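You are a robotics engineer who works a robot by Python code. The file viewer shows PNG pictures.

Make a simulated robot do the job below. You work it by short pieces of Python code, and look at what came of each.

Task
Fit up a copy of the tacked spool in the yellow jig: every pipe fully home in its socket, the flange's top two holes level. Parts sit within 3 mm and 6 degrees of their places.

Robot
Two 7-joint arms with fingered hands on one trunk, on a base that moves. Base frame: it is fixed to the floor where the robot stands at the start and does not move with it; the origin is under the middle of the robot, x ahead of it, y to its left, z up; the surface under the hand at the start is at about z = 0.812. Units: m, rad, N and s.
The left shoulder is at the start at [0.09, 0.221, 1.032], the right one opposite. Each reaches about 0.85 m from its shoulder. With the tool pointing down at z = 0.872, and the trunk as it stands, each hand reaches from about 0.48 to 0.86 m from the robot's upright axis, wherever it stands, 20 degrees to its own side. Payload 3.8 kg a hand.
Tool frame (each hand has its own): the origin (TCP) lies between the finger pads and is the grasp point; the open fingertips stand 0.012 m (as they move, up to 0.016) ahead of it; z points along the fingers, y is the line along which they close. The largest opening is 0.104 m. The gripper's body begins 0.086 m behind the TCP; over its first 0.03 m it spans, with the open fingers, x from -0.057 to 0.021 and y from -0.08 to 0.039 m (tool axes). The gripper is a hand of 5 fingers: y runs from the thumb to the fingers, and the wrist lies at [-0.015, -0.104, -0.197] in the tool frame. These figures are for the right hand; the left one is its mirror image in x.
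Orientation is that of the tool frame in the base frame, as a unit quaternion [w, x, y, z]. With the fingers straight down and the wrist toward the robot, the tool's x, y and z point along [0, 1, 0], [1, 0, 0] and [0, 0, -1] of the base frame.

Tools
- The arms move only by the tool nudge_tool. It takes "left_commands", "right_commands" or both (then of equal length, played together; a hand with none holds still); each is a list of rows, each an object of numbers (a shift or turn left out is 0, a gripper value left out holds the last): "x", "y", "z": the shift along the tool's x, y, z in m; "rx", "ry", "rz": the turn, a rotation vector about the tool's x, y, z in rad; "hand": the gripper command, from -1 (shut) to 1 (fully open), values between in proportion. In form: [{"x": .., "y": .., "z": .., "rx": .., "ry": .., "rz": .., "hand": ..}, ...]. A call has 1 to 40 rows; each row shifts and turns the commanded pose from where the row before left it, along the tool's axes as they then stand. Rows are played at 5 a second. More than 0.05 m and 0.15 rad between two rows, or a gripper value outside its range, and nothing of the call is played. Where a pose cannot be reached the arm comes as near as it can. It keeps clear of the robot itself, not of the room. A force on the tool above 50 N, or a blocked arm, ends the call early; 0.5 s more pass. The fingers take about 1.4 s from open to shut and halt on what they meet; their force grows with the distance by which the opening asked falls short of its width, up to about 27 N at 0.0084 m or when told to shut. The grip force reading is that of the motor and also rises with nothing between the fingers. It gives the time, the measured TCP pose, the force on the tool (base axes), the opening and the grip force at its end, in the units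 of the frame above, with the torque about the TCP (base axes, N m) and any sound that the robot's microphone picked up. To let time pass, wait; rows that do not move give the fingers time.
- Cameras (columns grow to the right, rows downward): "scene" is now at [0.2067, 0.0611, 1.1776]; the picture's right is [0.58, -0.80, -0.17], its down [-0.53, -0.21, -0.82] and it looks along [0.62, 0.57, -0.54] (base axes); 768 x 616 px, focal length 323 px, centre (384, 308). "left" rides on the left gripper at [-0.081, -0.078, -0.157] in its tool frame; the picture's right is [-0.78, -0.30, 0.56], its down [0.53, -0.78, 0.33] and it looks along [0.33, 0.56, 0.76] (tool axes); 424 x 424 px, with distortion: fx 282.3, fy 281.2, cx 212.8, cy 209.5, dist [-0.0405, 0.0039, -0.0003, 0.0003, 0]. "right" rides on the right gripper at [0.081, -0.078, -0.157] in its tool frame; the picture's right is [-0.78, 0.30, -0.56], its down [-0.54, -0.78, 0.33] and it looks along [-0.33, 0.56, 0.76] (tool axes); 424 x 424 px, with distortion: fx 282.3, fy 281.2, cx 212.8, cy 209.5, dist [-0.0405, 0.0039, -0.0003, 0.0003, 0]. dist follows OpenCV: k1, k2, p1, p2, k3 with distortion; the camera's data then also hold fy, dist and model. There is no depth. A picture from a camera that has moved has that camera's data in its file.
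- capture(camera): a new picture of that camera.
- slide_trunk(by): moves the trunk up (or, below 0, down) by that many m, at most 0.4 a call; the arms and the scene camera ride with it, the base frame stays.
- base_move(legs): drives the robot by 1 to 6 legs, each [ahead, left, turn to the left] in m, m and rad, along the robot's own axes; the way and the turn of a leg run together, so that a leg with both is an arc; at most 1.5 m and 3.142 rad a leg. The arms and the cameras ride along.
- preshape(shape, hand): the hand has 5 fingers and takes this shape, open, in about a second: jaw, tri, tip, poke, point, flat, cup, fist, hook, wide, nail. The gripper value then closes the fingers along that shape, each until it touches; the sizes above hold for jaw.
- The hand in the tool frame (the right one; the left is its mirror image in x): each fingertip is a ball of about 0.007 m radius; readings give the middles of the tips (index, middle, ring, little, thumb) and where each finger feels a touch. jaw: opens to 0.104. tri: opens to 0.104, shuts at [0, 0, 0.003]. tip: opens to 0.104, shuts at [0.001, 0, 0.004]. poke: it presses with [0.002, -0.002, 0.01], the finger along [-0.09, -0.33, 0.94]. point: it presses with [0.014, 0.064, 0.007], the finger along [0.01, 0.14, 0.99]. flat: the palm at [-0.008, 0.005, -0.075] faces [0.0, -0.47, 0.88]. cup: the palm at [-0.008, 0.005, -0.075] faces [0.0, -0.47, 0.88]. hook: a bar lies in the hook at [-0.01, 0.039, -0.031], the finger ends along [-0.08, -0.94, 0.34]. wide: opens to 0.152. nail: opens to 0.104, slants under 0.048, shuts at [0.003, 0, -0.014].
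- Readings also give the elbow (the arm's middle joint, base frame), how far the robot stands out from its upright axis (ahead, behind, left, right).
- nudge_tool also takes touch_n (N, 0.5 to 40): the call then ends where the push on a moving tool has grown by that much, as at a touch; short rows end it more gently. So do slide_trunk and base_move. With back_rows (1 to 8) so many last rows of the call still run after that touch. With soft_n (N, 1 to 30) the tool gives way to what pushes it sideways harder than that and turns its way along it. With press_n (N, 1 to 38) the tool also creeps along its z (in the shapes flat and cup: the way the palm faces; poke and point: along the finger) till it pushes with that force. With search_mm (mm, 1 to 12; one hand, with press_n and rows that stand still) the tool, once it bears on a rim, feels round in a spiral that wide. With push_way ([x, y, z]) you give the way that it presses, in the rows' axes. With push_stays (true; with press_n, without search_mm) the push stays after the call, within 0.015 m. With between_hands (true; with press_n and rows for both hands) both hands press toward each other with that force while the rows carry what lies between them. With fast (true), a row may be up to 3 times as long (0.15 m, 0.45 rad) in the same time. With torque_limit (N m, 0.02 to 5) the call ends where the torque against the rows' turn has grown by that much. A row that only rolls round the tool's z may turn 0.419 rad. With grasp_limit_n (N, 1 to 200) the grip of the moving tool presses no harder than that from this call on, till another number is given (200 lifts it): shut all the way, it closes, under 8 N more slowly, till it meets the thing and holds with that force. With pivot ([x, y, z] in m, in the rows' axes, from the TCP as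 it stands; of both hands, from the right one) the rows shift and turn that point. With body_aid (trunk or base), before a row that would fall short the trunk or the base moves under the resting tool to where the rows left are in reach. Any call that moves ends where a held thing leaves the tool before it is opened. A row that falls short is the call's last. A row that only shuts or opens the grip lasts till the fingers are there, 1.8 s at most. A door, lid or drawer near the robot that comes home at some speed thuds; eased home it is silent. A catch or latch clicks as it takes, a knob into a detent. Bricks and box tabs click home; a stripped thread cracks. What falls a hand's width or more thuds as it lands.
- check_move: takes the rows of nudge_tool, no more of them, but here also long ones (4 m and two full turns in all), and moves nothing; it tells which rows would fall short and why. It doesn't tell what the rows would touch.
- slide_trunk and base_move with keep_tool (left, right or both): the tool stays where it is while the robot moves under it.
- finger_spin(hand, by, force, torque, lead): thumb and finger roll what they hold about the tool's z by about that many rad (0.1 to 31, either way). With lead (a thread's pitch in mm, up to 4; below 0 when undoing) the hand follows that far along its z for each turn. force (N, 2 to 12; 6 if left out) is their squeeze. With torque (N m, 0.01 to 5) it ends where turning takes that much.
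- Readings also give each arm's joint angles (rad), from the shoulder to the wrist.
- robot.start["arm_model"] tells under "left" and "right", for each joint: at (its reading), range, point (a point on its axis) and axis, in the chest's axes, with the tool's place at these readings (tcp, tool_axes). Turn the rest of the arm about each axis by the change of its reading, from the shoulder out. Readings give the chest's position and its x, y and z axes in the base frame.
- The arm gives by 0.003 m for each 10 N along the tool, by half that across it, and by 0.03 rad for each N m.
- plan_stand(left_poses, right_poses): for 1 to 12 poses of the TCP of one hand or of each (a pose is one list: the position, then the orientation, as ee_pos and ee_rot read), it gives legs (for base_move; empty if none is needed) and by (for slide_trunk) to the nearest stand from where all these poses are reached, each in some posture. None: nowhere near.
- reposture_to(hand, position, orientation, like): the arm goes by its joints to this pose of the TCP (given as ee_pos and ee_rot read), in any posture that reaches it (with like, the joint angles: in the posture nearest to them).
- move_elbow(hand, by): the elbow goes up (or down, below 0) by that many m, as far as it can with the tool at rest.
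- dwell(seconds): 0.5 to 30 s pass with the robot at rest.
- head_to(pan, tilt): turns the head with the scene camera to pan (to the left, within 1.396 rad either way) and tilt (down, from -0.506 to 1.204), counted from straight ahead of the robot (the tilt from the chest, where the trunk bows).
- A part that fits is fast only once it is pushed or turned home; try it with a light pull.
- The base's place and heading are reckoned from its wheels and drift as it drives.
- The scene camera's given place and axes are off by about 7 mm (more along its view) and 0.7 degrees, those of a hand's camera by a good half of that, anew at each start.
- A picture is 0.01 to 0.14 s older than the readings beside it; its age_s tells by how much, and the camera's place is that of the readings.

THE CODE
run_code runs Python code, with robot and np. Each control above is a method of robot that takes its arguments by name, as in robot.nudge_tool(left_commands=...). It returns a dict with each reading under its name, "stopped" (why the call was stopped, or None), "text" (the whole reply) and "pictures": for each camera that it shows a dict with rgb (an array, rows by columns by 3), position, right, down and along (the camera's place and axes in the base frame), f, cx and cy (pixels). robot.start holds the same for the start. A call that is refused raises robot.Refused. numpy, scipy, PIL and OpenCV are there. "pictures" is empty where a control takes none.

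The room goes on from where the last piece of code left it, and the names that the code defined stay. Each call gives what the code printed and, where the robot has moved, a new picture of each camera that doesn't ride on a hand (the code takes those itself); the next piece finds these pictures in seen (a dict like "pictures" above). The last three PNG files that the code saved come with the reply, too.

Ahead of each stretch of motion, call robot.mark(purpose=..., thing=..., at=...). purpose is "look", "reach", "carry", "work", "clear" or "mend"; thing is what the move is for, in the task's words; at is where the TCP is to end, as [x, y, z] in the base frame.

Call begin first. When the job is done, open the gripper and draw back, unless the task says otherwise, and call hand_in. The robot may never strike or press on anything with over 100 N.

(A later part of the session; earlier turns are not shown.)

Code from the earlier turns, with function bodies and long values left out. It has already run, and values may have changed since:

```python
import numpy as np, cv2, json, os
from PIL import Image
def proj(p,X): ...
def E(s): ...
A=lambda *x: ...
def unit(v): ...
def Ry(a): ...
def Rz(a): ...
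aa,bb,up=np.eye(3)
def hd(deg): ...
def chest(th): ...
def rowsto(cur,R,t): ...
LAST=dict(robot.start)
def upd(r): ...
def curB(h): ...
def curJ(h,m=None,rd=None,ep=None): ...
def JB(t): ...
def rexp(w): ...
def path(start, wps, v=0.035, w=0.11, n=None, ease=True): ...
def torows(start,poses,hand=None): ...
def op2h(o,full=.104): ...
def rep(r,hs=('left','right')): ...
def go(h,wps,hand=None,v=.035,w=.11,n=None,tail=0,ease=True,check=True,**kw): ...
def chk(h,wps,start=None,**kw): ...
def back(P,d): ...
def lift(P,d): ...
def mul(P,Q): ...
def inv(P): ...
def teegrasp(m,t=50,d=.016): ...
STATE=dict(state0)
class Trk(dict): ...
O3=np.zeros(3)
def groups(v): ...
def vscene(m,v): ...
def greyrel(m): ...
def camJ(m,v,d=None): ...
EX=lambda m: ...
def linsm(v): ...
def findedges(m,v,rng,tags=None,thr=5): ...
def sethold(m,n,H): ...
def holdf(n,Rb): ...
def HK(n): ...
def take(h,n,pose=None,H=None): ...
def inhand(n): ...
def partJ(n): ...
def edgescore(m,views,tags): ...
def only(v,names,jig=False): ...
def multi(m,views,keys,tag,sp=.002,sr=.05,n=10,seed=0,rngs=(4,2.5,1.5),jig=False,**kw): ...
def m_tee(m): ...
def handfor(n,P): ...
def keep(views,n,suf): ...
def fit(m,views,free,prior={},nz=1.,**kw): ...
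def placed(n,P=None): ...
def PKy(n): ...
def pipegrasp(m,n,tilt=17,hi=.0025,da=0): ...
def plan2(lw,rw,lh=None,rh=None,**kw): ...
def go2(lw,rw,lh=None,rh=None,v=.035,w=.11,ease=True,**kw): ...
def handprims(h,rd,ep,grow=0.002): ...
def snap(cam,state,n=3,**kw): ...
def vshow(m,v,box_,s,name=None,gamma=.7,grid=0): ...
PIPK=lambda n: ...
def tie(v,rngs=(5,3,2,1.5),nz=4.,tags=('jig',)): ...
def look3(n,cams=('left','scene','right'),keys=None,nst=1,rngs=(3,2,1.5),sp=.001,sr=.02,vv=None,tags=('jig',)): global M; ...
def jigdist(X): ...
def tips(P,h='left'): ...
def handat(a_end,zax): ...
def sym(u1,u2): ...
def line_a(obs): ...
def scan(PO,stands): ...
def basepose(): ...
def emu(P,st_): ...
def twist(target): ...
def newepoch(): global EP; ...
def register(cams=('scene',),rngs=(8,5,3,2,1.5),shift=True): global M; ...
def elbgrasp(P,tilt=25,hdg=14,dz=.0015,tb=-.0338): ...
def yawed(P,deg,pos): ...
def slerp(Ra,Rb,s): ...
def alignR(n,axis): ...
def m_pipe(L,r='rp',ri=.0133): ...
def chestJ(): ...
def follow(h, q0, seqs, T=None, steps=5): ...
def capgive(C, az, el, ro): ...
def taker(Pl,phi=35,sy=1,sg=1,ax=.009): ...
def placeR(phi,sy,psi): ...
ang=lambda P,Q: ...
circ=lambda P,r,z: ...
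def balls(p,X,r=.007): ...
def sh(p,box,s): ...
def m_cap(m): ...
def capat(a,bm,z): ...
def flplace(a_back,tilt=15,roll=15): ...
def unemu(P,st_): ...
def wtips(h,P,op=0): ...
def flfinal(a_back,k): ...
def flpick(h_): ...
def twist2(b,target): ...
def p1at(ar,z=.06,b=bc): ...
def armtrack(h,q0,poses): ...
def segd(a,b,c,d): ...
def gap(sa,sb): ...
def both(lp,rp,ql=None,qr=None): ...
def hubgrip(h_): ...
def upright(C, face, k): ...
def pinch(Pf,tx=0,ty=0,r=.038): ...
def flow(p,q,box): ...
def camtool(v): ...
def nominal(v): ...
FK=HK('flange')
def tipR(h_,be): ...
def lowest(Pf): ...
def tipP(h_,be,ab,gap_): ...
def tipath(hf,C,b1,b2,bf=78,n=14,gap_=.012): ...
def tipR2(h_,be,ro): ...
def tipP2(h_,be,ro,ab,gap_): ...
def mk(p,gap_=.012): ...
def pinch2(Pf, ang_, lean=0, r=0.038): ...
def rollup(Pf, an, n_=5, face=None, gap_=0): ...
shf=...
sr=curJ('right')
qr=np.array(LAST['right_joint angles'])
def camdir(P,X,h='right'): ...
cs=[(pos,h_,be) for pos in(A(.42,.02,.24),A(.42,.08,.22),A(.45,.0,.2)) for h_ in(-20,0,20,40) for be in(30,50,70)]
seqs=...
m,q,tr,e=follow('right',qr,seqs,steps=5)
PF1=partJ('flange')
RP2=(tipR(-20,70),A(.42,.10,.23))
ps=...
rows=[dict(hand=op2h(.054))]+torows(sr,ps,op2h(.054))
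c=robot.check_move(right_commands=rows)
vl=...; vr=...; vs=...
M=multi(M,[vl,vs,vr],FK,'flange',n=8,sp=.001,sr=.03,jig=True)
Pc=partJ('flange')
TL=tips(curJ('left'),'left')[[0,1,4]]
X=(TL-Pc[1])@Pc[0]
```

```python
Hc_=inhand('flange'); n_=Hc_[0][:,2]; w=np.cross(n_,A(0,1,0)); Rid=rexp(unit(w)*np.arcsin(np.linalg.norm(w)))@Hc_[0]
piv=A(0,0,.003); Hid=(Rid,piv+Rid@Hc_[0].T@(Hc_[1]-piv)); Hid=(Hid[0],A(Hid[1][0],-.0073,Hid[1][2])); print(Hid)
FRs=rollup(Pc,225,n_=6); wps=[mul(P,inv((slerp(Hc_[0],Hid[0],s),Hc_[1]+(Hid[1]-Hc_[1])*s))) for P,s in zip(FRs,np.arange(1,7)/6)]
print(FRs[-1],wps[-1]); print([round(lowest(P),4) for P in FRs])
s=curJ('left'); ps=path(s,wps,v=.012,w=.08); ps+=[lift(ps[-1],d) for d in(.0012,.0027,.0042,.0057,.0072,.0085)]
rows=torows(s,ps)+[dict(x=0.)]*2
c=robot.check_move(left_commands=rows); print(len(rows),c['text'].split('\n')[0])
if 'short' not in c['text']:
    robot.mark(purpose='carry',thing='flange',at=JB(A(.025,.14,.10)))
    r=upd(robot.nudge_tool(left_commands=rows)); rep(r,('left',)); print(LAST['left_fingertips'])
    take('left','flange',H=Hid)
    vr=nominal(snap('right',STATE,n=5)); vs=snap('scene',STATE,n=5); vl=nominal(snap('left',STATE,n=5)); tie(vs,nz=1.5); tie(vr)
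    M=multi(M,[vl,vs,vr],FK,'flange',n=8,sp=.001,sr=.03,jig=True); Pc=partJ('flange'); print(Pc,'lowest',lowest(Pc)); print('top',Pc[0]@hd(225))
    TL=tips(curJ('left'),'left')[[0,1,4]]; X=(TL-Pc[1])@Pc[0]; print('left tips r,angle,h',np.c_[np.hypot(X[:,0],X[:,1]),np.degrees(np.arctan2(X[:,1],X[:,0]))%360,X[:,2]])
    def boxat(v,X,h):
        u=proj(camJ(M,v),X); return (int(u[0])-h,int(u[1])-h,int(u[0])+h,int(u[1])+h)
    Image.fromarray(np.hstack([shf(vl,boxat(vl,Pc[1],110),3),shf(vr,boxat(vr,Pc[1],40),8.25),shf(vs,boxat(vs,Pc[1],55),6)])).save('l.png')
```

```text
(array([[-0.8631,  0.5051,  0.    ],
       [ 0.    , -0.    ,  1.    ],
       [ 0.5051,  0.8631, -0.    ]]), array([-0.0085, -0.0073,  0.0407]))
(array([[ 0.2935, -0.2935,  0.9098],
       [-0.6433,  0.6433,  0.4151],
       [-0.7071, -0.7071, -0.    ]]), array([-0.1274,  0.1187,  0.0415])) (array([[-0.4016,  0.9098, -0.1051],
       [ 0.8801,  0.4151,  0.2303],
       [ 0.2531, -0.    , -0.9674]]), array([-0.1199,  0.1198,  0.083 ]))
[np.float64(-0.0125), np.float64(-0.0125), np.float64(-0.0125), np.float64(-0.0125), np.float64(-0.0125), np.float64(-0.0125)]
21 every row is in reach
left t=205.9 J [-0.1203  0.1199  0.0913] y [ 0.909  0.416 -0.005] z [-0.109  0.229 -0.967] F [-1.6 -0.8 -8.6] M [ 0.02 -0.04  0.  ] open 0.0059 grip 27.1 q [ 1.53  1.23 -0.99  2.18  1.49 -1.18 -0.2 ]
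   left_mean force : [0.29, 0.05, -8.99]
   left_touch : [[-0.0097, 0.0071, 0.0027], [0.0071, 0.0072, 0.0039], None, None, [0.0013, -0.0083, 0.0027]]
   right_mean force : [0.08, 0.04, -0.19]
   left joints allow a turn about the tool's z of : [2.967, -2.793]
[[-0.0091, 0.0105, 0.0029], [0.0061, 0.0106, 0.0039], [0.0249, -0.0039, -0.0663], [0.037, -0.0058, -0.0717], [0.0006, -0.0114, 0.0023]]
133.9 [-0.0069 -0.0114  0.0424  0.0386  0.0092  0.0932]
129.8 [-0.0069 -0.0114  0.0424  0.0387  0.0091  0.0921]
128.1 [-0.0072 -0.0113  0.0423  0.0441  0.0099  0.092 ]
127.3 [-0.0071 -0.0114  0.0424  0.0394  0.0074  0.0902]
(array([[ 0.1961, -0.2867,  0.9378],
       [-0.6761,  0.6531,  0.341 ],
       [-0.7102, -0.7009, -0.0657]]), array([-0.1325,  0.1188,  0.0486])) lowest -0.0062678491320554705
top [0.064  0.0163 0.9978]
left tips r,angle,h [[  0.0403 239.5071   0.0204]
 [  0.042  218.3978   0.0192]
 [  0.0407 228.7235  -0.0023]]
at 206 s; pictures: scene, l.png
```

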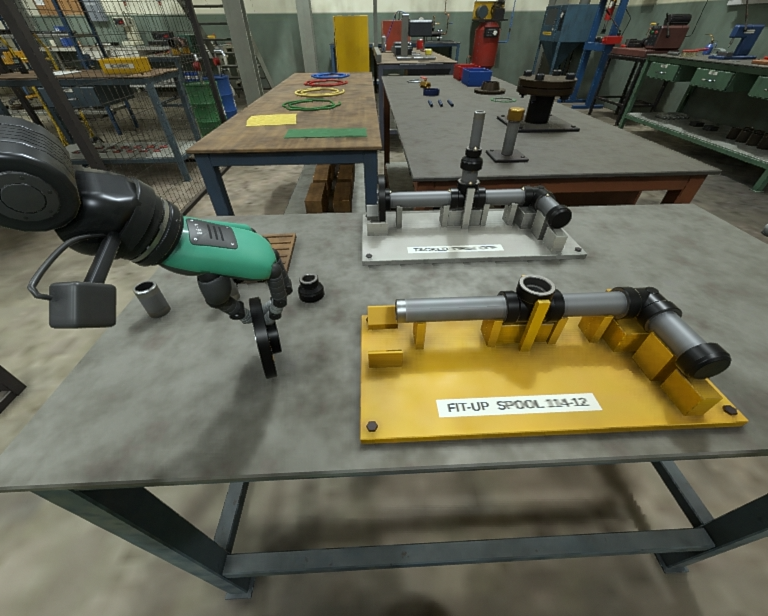

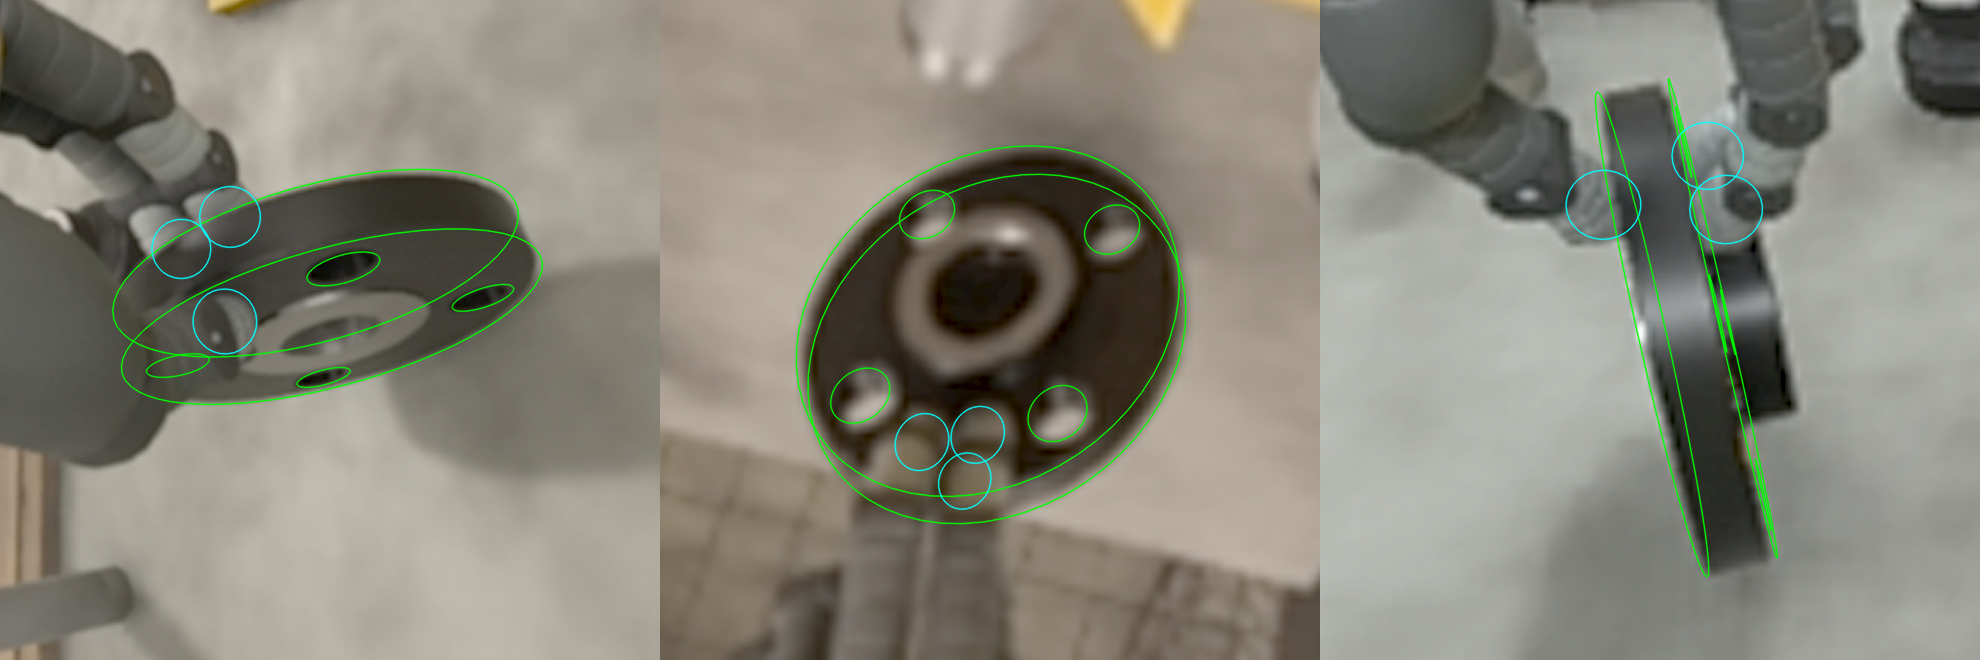

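```python
def flat(a,z=.06,b=.1495,pitch=0): 
    P=upright(A(a,b,z),0,2); return handfor('flange',(Ry(np.radians(-pitch))@P[0],P[1]))
print(upright(O3,0,2)[0]@hd(225))
s=curJ('left'); Pp=flat(.012,.068,pitch=.8); print(Pp)
r=go('left',[(slerp(s[0],Pp[0],.25),s[1]+A(.012,.005,.02)),flat(-.04,.072,pitch=.8),Pp],v=.018,w=.07)
def flook(nst=5):
    global M,vl,vs,vr,TL,Pc
    vr=snap('right',STATE,n=5); vs=snap('scene',STATE,n=5); vl=snap('left',STATE,n=5); tie(vs,nz=1.5); tie(vr); tie(vl,tags=('jig','grey'))
    print('left shift',np.round(1000*(camJ(M,vl)['position']-camJ(M,dict(vl,nz=0))['position']),1),np.round(vl['nz'][3:]*1000,1))
    M=multi(M,[vl,vs,vr],FK,'flange',n=nst,sp=.001,sr=.02,jig=True); Pc=partJ('flange'); t_=Pc[0]@hd(225); n=Pc[0][:,2]
    print('back',Pc[1],'mouth',Pc[1]+.026*n,'yaw %.1f pitch %.1f roll %.1f'%(np.degrees(n[1]),np.degrees(n[2]),np.degrees(t_[1])))
    TL=tips(curJ('left'),'left')[[0,1,4]]; X=(TL-Pc[1])@Pc[0]; print('left tips r,angle,h',np.c_[np.hypot(X[:,0],X[:,1]),np.degrees(np.arctan2(X[:,1],X[:,0]))%360,X[:,2]].round(4).tolist())
    Image.fromarray(np.hstack([vshow(M,vl,boxat(vl,Pc[1],110),3,gamma=.55),vshow(M,vr,boxat(vr,Pc[1],44),7.5,gamma=.55),vshow(M,vs,boxat(vs,Pc[1]+A(.01,0,0),55),6,gamma=.55)])).save('l.png')
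flook()
```

```text
[ 0. -0.  1.]
(array([[-0.0962,  0.994 ,  0.0525],
       [ 0.966 ,  0.0805,  0.2458],
       [ 0.2401,  0.0744, -0.9679]]), array([0.0204, 0.1466, 0.1115]))
left t=208.6 J [0.02   0.146  0.1114] y [0.994 0.086 0.073] z [ 0.05   0.244 -0.969] F [-0.8 -0.1 -8.5] M [-0.   -0.01 -0.01] open 0.0065 grip 26.9 q [ 1.64  0.77 -1.06  1.89  1.56 -1.2  -0.41]
   left_touch : [[-0.0106, 0.0078, 0.0041], [0.0104, 0.0036, 0.0017], None, None, [-0.0031, -0.0082, 0.0032]]
   left joints allow a turn about the tool's z of : [2.618, -3.142]
left shift [-1.2 -1.2  0.1] [ 2.  -0.4  1.1]
86.0 [-0.0116 -0.0146  0.0414  0.0248 -0.0373  0.0034]
69.5 [-0.0114 -0.0143  0.0412  0.0375 -0.0364  0.01  ]
69.5 [-0.008  -0.0125  0.0453  0.0461  0.1092  0.0386]
65.3 [-0.0064 -0.0119  0.0432  0.0959  0.1255  0.0521]
back [0.0088 0.1437 0.0674] mouth [0.0346 0.1459 0.0687] yaw 5.1 pitch 2.7 roll 2.7
left tips r,angle,h [[0.0379, 238.958, 0.0246], [0.0471, 210.6752, 0.0199], [0.0385, 231.0535, 0.0005]]
at 209 s; pictures: scene, l.png
```

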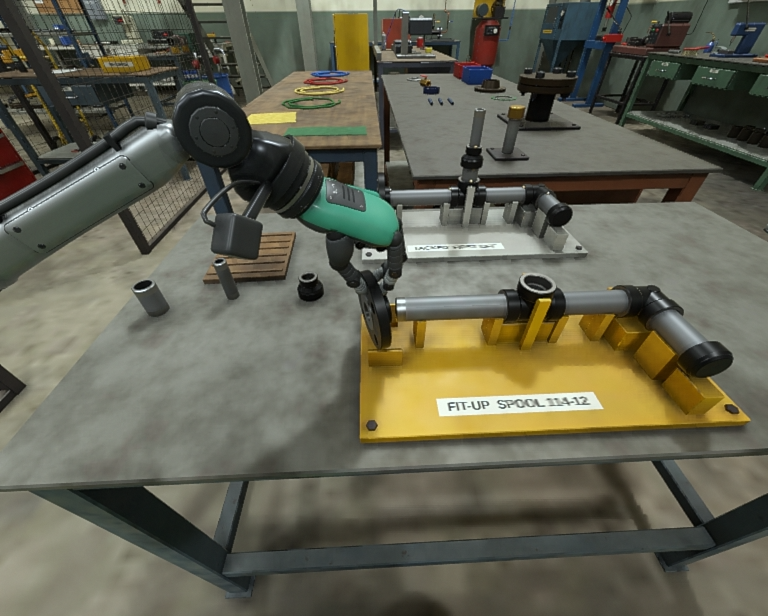

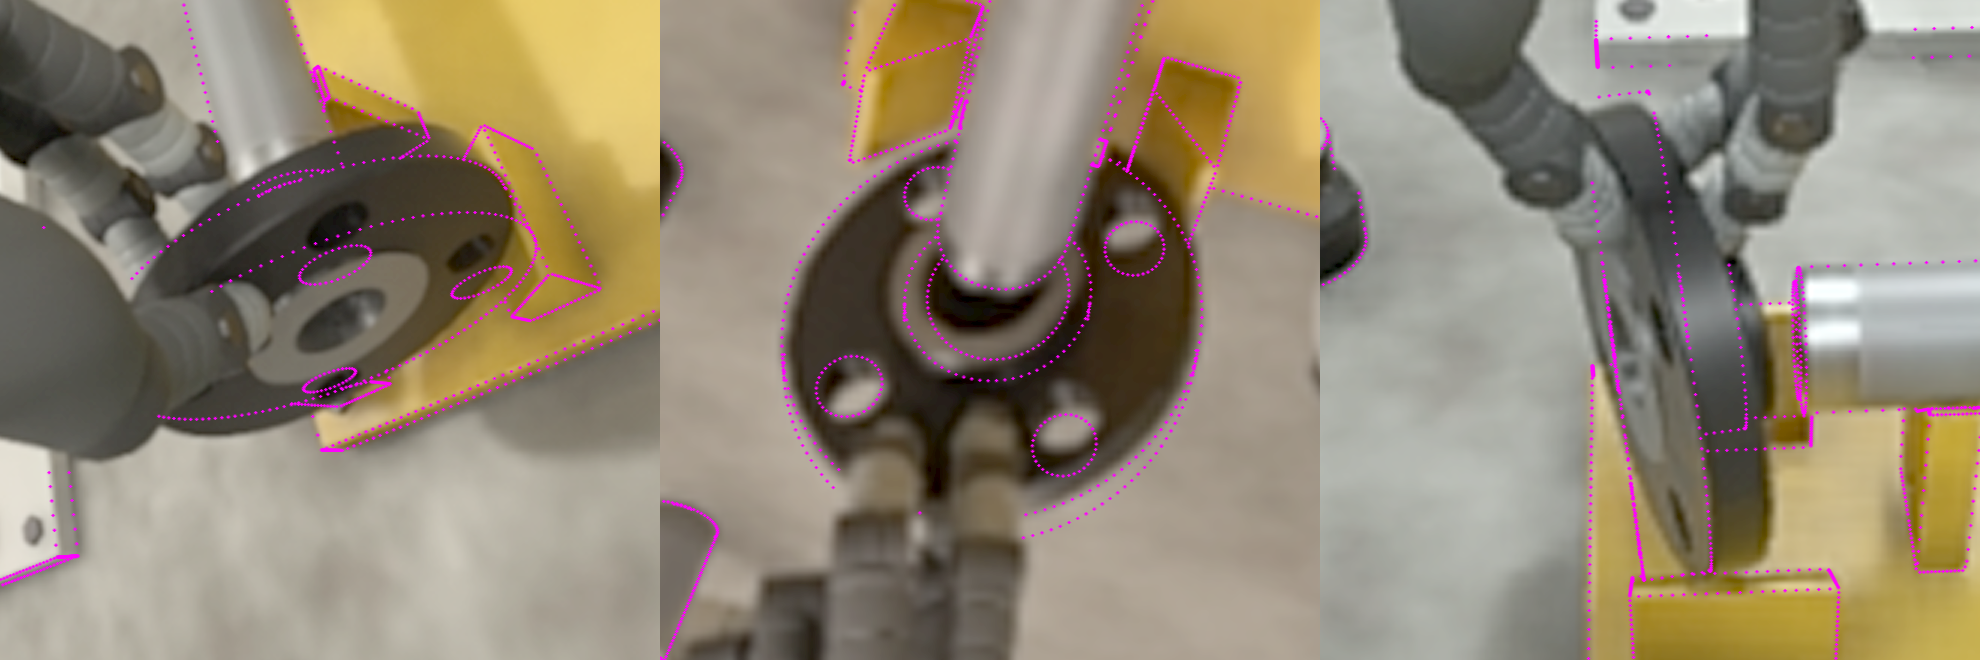

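```python
print(LAST['left_fingertips'],LAST['left_touch'])
best=[]
for yw in(12,18,24):
    for pt in(-3,4):
        P=upright(A(.009,.147,.066),yw,2); P=(rexp(np.cross(hd(yw),up)*np.radians(pt))@P[0],P[1]); take('left','flange',pose=P)
        for v in(vl,vs,vr): v['state']=dict(STATE)
        Mx=multi(M,[vl,vs,vr],FK,'flange',n=1,jig=True,rngs=(8,5,3,2,1.5)); best.append((edgescore(Mx,[only(v,['flange'],True) for v in(vl,vs,vr)],['flange']),mul(curJ('left'),STATE['flange'][1](Mx))))
best.sort(key=lambda x:-x[0]); take('left','flange',pose=best[0][1]); flook(2)
```

```text
[[-0.0098, 0.0109, 0.0042], [0.0127, 0.0064, 0.0016], [0.0249, -0.0039, -0.0663], [0.037, -0.0058, -0.0717], [-0.0044, -0.0132, 0.0036]] [[-0.0106, 0.0078, 0.0041], [0.0104, 0.0036, 0.0017], None, None, [-0.0031, -0.0082, 0.0032]]
129.9 [-0.0133 -0.0112  0.0442 -0.0852  0.0028 -0.1021]
130.0 [-0.0133 -0.0112  0.0442  0.032  -0.0167 -0.0734]
129.9 [-0.0133 -0.0112  0.0442 -0.1102  0.0006 -0.0005]
129.9 [-0.0133 -0.0112  0.0442  0.0059 -0.0253  0.0274]
129.2 [-0.0134 -0.0112  0.0442 -0.1359 -0.003   0.0997]
129.8 [-0.0133 -0.0112  0.0442 -0.0205 -0.0342  0.1281]
left shift [-1.2 -1.2  0.2] [ 1.9 -0.2  1.4]
131.7 [-0.0133 -0.0112  0.0442  0.      0.0003  0.    ]
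131.6 [-0.0133 -0.0112  0.0441 -0.0003 -0.0004 -0.0006]
back [0.0125 0.1429 0.0646] mouth [0.0374 0.1503 0.066 ] yaw 16.3 pitch 3.0 roll 0.2
left tips r,angle,h [[0.0414, 239.8881, 0.0197], [0.0492, 212.0422, 0.0194], [0.0415, 226.121, -0.003]]
at 209 s; pictures: l.png
```

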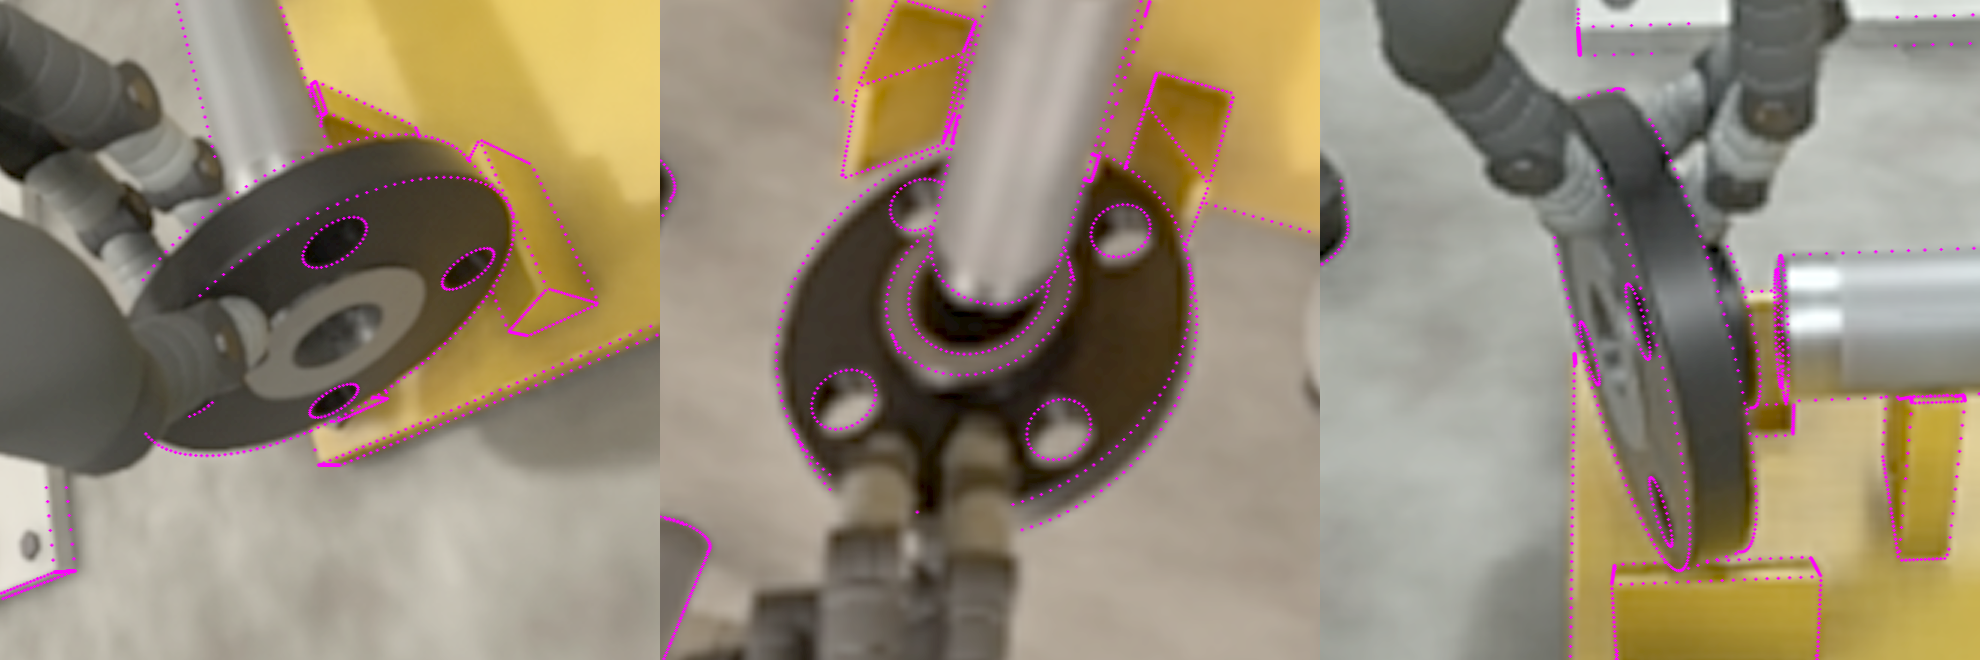

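```python
s=curJ('left'); P1_=flat(.0175,.0635,pitch=.5); P2_=flat(.018,.0555,pitch=.5); print(P1_)
r=go('left',[P1_,P2_],v=.004,w=.07,touch_n=6,ease=False); print(LAST['left_fingertips'])
flook(5)
```

```text
(array([[ 0.1877,  0.9794,  0.0742],
       [ 0.9502, -0.2002,  0.2387],
       [ 0.2487,  0.0257, -0.9682]]), array([0.0277, 0.1494, 0.1099]))
STOPPED stopped in row 7 (left hand): the force on the tool changed by as much as was asked; the commanded pose now lies on the row's line, as far along as the tool got
left t=210.8 J [0.0292 0.1485 0.1064] y [ 0.979 -0.204  0.029] z [ 0.078  0.238 -0.968] F [-0.5 -1.6 -6.5] M [-0.02  0.02  0.01] open 0.0058 grip 27.1 q [ 1.63  0.67 -1.04  1.73  1.7  -1.31 -0.77]
   left_touch : [[-0.0086, 0.0044, 0.0032], [0.0084, 0.0084, 0.0037], None, None, [0.0031, -0.0072, 0.0029]]
   left joints allow a turn about the tool's z of : [2.443, -3.84]
   stopped in row 7 (left hand) : the force on the tool changed by as much as was asked; the commanded pose now lies on the row's line, as far along as the tool got
[[-0.0099, 0.008, 0.0028], [0.0063, 0.0118, 0.0044], [0.0249, -0.0039, -0.0663], [0.037, -0.0058, -0.0717], [0.0044, -0.0126, 0.0026]]
left shift [-1.6 -0.9 -0.9] [-1.4  3.9 -2.5]
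66.9 [-0.0114 -0.0089  0.046   0.0322 -0.0866  0.0901]
65.7 [-0.0111 -0.0088  0.046   0.0329 -0.0935  0.0902]
56.5 [-0.0117 -0.0084  0.0452  0.0155 -0.1121  0.1034]
52.8 [-0.0106 -0.0113  0.0417  0.0315 -0.0107  0.0449]
back [0.022  0.1504 0.0588] mouth [0.0478 0.1482 0.0574] yaw -5.0 pitch -3.1 roll 4.0
left tips r,angle,h [[0.0448, 243.6654, 0.0121], [0.0465, 223.8326, 0.0175], [0.0458, 222.9804, -0.007]]
at 211 s; pictures: scene, l.png
```

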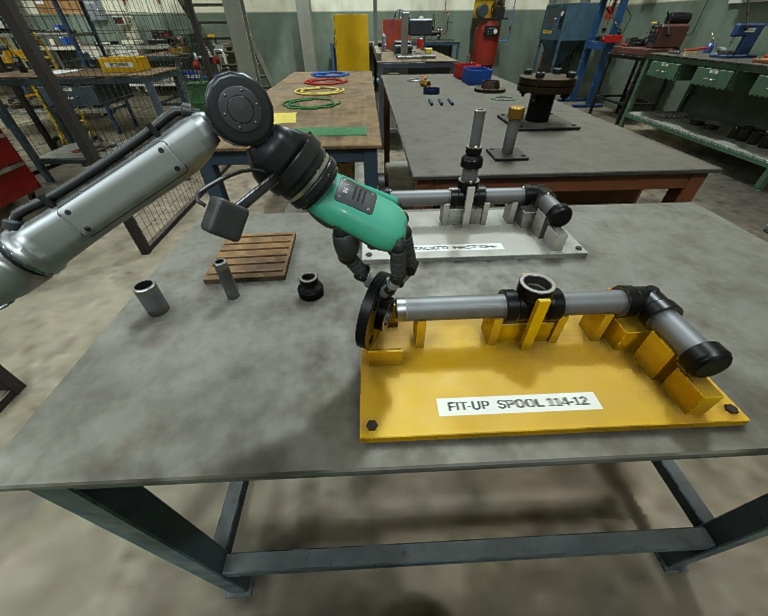

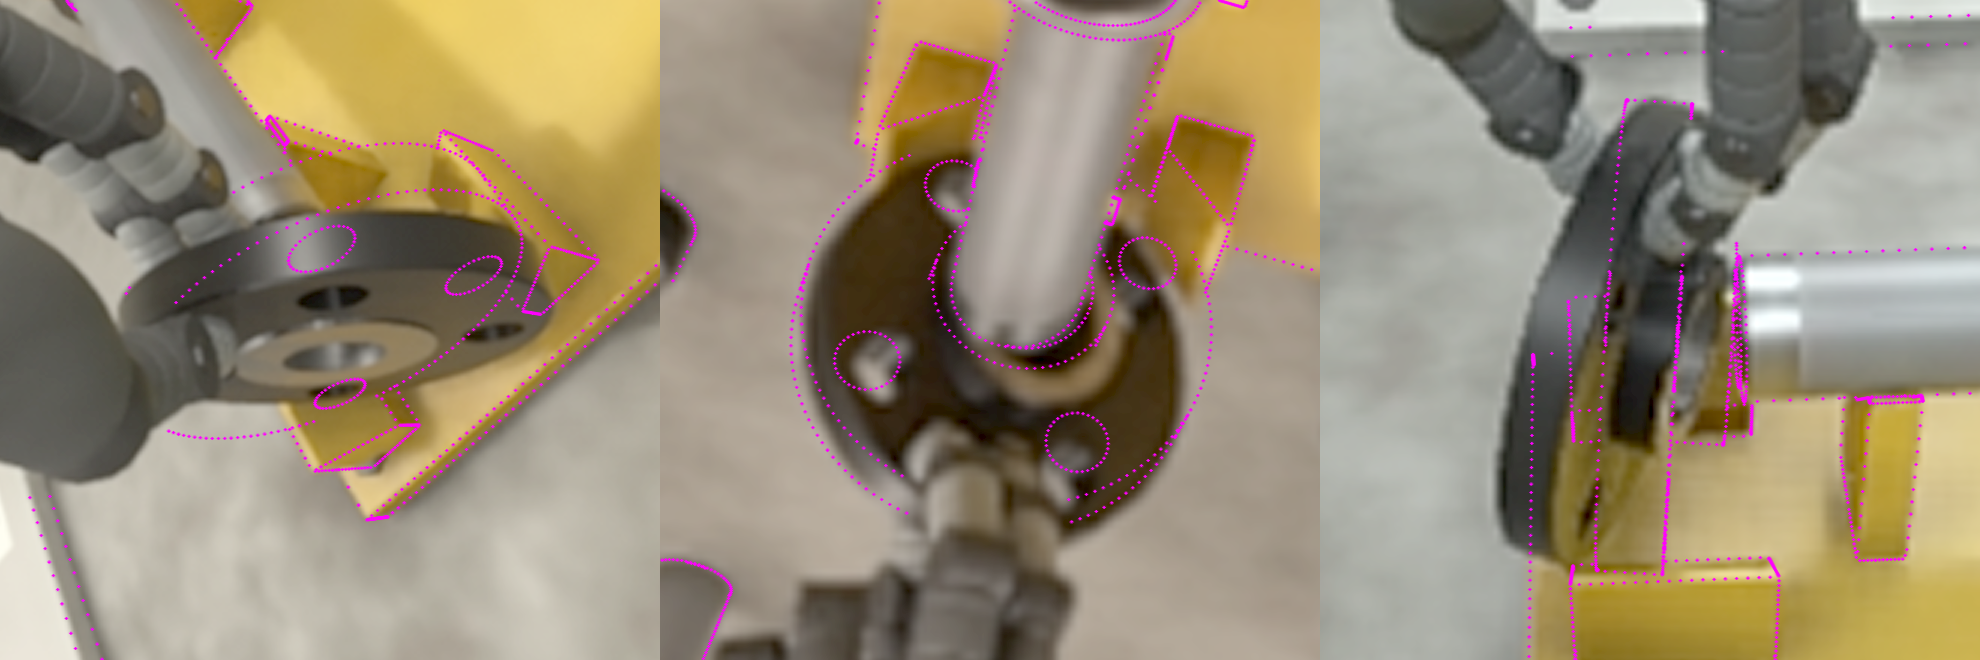

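```python
def refit(C,yaws,pitches=(-4,4)):
    global M
    best=[]
    for yw in yaws:
        for pt in pitches:
            P=upright(C,yw,2); P=(rexp(np.cross(hd(yw),up)*np.radians(pt))@P[0],P[1]); take('left','flange',pose=P)
            for v in(vl,vs,vr): v['state']=dict(STATE)
            vv=[only(v,['flange'],True) for v in(vl,vs,vr)]
            Mx=fit(M,vv,FK,rngs=(8,5,3,2,1.5),tags=['flange'],nz=.01,verbose=False); best.append((edgescore(Mx,vv,['flange']),mul(curJ('left'),STATE['flange'][1](Mx))))
    best.sort(key=lambda x:-x[0]); print([round(b[0]) for b in best]); take('left','flange',pose=best[0][1]); flook(2)
refit(A(.016,.153,.061),(-20,-27,-33))
def wedgegap(P):
    th=np.linspace(0,2*np.pi,360); out=[]
    X=np.concatenate([P[1]+np.c_[.054*np.cos(th),.054*np.sin(th),np.full(360,z)]@P[0].T for z in np.linspace(0,.0146,5)])
    sl_=(M['wh1']-M['wh0'])/(M['wb1']-M['wb0'])
    for sg in(-1,1):
        d=sg*(X[:,1]-.1495); ok=(d>M['wb0'])&(d<M['wb1'])&(X[:,0]>M['wa0'])&(X[:,0]<M['wa1'])
        g=(X[:,2]-M['wh0']-sl_*(d-M['wb0']))/np.hypot(1,sl_); i=np.where(ok)[0]; j=i[g[i].argmin()] if len(i) else None; out.append((round(g[j],4),X[j]) if j is not None else None)
    return out
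print(wedgegap(Pc)); print(wedgegap(upright(A(.03,.1495,.06),0,2)))
```

```text
[118, 118, 65, 63, 55, 52]
left shift [-1.6 -1.  -1. ] [-1.4  3.6 -2.5]
116.8 [-0.0101 -0.0143  0.0431  0.0008 -0.0012  0.    ]
116.8 [-0.0101 -0.0143  0.0431  0.0008 -0.0012  0.    ]
back [0.0167 0.1521 0.0617] mouth [0.0405 0.1419 0.059 ] yaw -22.5 pitch -5.9 roll 2.0
left tips r,angle,h [[0.0422, 237.1702, 0.0185], [0.0458, 215.7873, 0.0187], [0.0428, 224.4452, -0.0048]]
[(np.float64(0.0011), array([0.0128, 0.1171, 0.0183])), (np.float64(0.0003), array([0.0253, 0.1834, 0.0185]))]
[(np.float64(-0.0001), array([0.03  , 0.1148, 0.0186])), (np.float64(-0.0001), array([0.03  , 0.1844, 0.0188]))]
at 211 s; pictures: l.png
```

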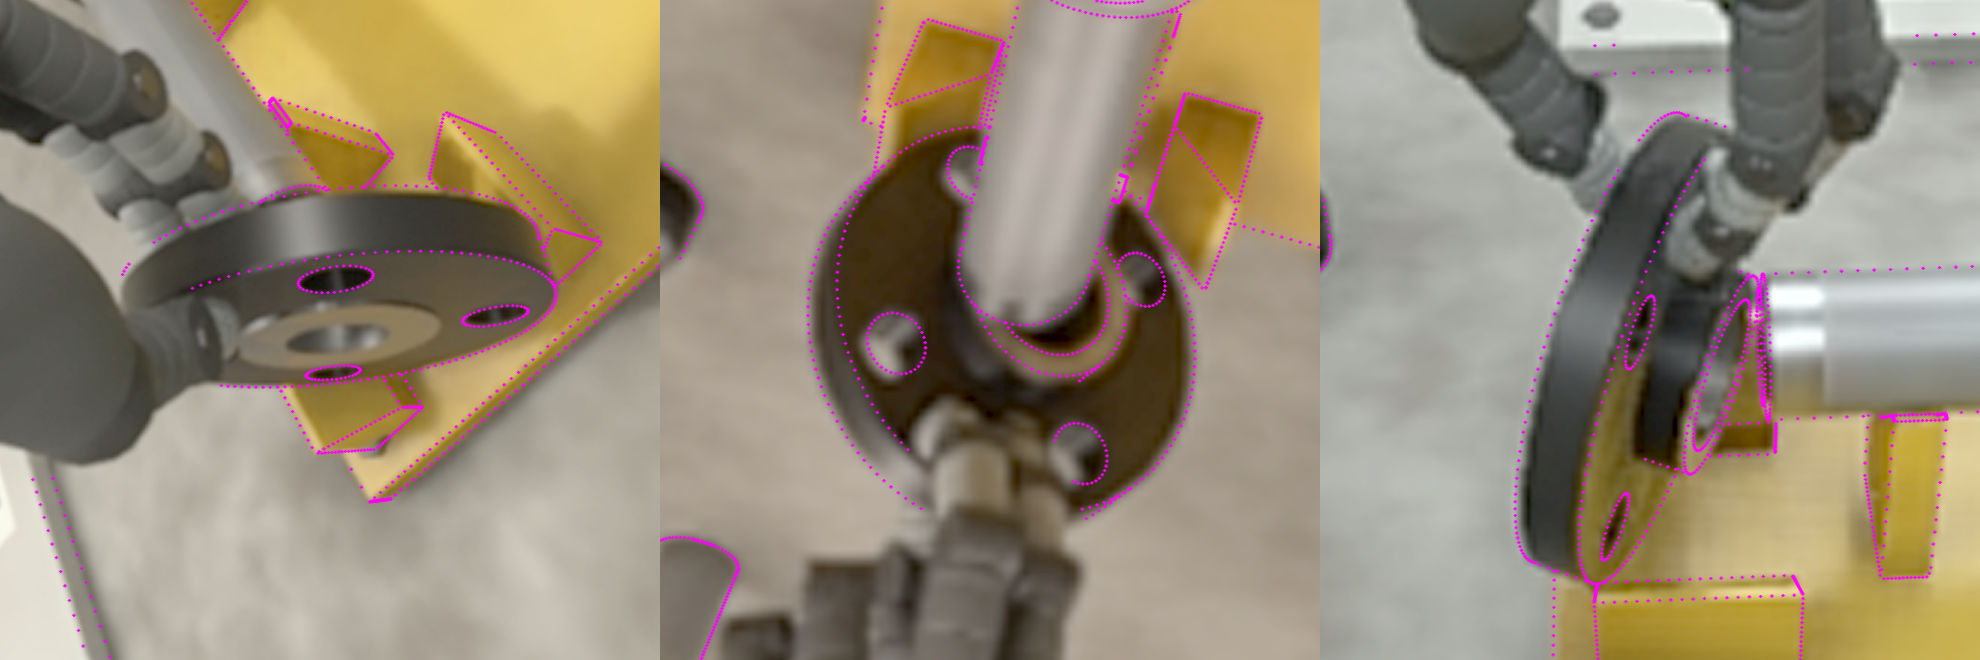

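```python
s=curJ('left'); mid=Pc[1]+.0073*Pc[0][:,2]; print(mid)
def about(P,R,c,d=O3): return R@P[0],c+R@(P[1]-c)+d
Pa=lift(s,.0012)
Pb=about(Pa,Ry(np.radians(-2.0))@Rz(np.radians(20.5)),A(mid[0],mid[1],.10),A(.0005,.0002,0)); print(Pb, mul(Pb,inhand('flange')))
r=go('left',[Pa,Pb],v=.003,w=.05,tail=2); print(LAST['left_fingertips'])
vr=snap('right',STATE,n=5); vs=snap('scene',STATE,n=5); vl=snap('left',STATE,n=5); tie(vs,nz=1.5); tie(vr); tie(vl,tags=('jig','grey'))
refit(A(.018,.15,.062),(-6,2,10,18),(-3,2)); print(wedgegap(Pc))
```

```text
[0.0234 0.1493 0.0609]
(array([[-0.1627,  0.9864,  0.0238],
       [ 0.9562,  0.1517,  0.2502],
       [ 0.2432,  0.0635, -0.9679]]), array([0.0293, 0.1508, 0.1078])) (array([[-0.08  , -0.0206,  0.9966],
       [-0.7588,  0.6496, -0.0475],
       [-0.6465, -0.76  , -0.0676]]), array([0.0179, 0.1498, 0.0627]))
left t=213.3 J [0.0281 0.1521 0.1075] y [0.987 0.15  0.059] z [ 0.019  0.253 -0.967] F [-2.7 -0.6 -8.2] M [-0.04  0.08 -0.02] open 0.008 grip 27.3 q [ 1.64  0.74 -1.07  1.88  1.47 -1.21 -0.31]
   left_mean force : [-1.59, 1.85, -8.6]
   left_touch : [[-0.0056, 0.0072, 0.0029], [0.0138, 0.0056, 0.0031], None, None, [0.0009, -0.0076, 0.0026]]
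   right_mean force : [0.28, 0.11, 0.1]
   left joints allow a turn about the tool's z of : [2.793, -3.142]
[[-0.0044, 0.0111, 0.0026], [0.0132, 0.009, 0.0033], [0.0249, -0.0039, -0.0663], [0.037, -0.0058, -0.0717], [0.0009, -0.0128, 0.0032]]
[121, 121, 120, 120, 73, 56, 55, 46]
left shift [-0.6 -1.2  0.5] [-0.3  0.9 -0.6]
121.5 [-0.0136 -0.0125  0.0437 -0.0005 -0.001  -0.0004]
121.5 [-0.0136 -0.0125  0.0437 -0.0003 -0.0004 -0.0004]
back [0.0187 0.1483 0.0612] mouth [0.0436 0.1557 0.061 ] yaw 16.5 pitch -0.2 roll 5.1
left tips r,angle,h [[0.0437, 235.8409, 0.0206], [0.0488, 214.6579, 0.0207], [0.0429, 224.4577, -0.0024]]
[(np.float64(0.0009), array([0.0284, 0.1155, 0.0193])), (np.float64(-0.0002), array([0.0228, 0.1849, 0.0191]))]
at 213 s; pictures: scene, l.png
```

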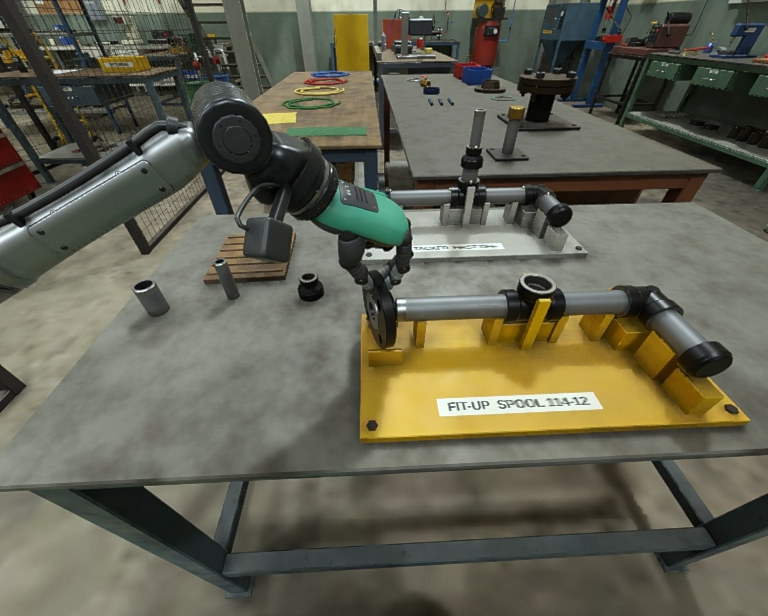

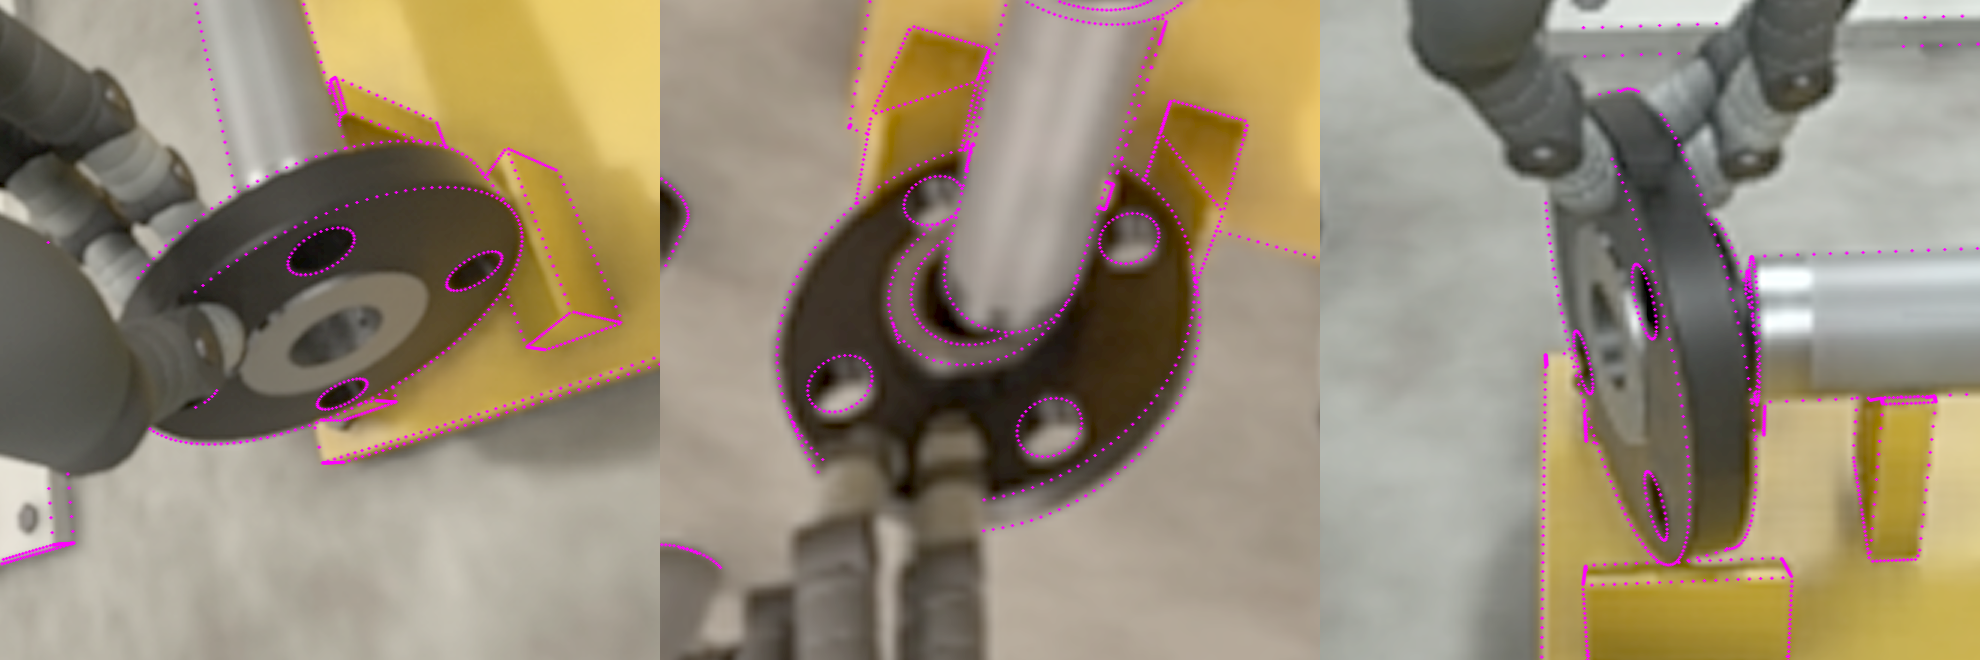

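```python
s=curJ('left'); pin=TL[:2].mean(0)*.5+TL[2]*.5
Pn=about(Pc,Rz(np.radians(-7.9)),pin); take('left','flange',pose=Pn)
W1=flat(.0215,.0608,.1493,pitch=1.); W2=flat(.0245,.0606,.1493,pitch=1.); W3=flat(.032,.0606,.1493,pitch=1.); print(s,W1,W3)
robot.mark(purpose='work',thing='flange',at=JB(flat(.037)[1]))
r=go('left',[W1,W2,W3],v=.0018,w=.05,touch_n=7,ease=False); print(LAST['left_fingertips'])
vr=snap('right',STATE,n=5); vs=snap('scene',STATE,n=5); vl=snap('left',STATE,n=5); tie(vs,nz=1.5); tie(vr); tie(vl,tags=('jig','grey'))
refit(A(partJ('flange')[1][0],.15,.0605),(-8,0,8),(-4,1)); print(wedgegap(Pc))
```

```text
(array([[-0.1596,  0.987 ,  0.019 ],
       [ 0.9558,  0.1496,  0.2533],
       [ 0.2471,  0.0585, -0.9672]]), array([0.0281, 0.1521, 0.1075])) (array([[-0.0185,  0.9968,  0.0778],
       [ 0.9421, -0.0087,  0.3354],
       [ 0.335 ,  0.0794, -0.9389]]), array([0.031 , 0.1461, 0.1073])) (array([[-0.0185,  0.9968,  0.0778],
       [ 0.9421, -0.0087,  0.3354],
       [ 0.335 ,  0.0794, -0.9389]]), array([0.0415, 0.1461, 0.1071]))
STOPPED stopped in row 10 (left hand): the force on the tool changed by as much as was asked; the commanded pose now lies on the row's line, as far along as the tool got
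left t=216.0 J [0.0402 0.1462 0.1092] y [ 0.997 -0.006  0.077] z [ 0.075  0.331 -0.941] F [-1.2 -0.1 -6.5] M [-0.01  0.03 -0.08] open 0.0074 grip 26.8 q [ 1.61  0.74 -1.05  1.91  1.49 -1.16 -0.48]
   left_touch : [[-0.0087, 0.0065, 0.0038], [0.0148, 0.0048, 0.0028], None, None, [0.0004, -0.0092, 0.0025]]
   left joints allow a turn about the tool's z of : [2.793, -2.967]
   stopped in row 10 (left hand) : the force on the tool changed by as much as was asked; the commanded pose now lies on the row's line, as far along as the tool got
[[-0.0092, 0.0097, 0.0043], [0.015, 0.0089, 0.0041], [0.0249, -0.0039, -0.0663], [0.037, -0.0058, -0.0717], [0.0003, -0.0134, 0.0035]]
[115, 114, 114, 113, 113, 113]
left shift [-0.5 -0.9  0.4] [ 0.8  0.3 -2. ]
114.9 [-0.0135 -0.0161  0.0447  0.0042 -0.0016  0.0006]
114.6 [-0.0135 -0.0161  0.0447  0.0041 -0.0017  0.0006]
back [0.0277 0.1483 0.0614] mouth [0.0537 0.1497 0.0603] yaw 2.9 pitch -2.5 roll -0.9
left tips r,angle,h [[0.0436, 237.9979, 0.0203], [0.0519, 210.3327, 0.0198], [0.0434, 224.7175, -0.0026]]
[(np.float64(0.0002), array([0.0423, 0.1144, 0.0195])), (np.float64(0.0009), array([0.0387, 0.1839, 0.0196]))]
at 216 s; pictures: scene, l.png
```

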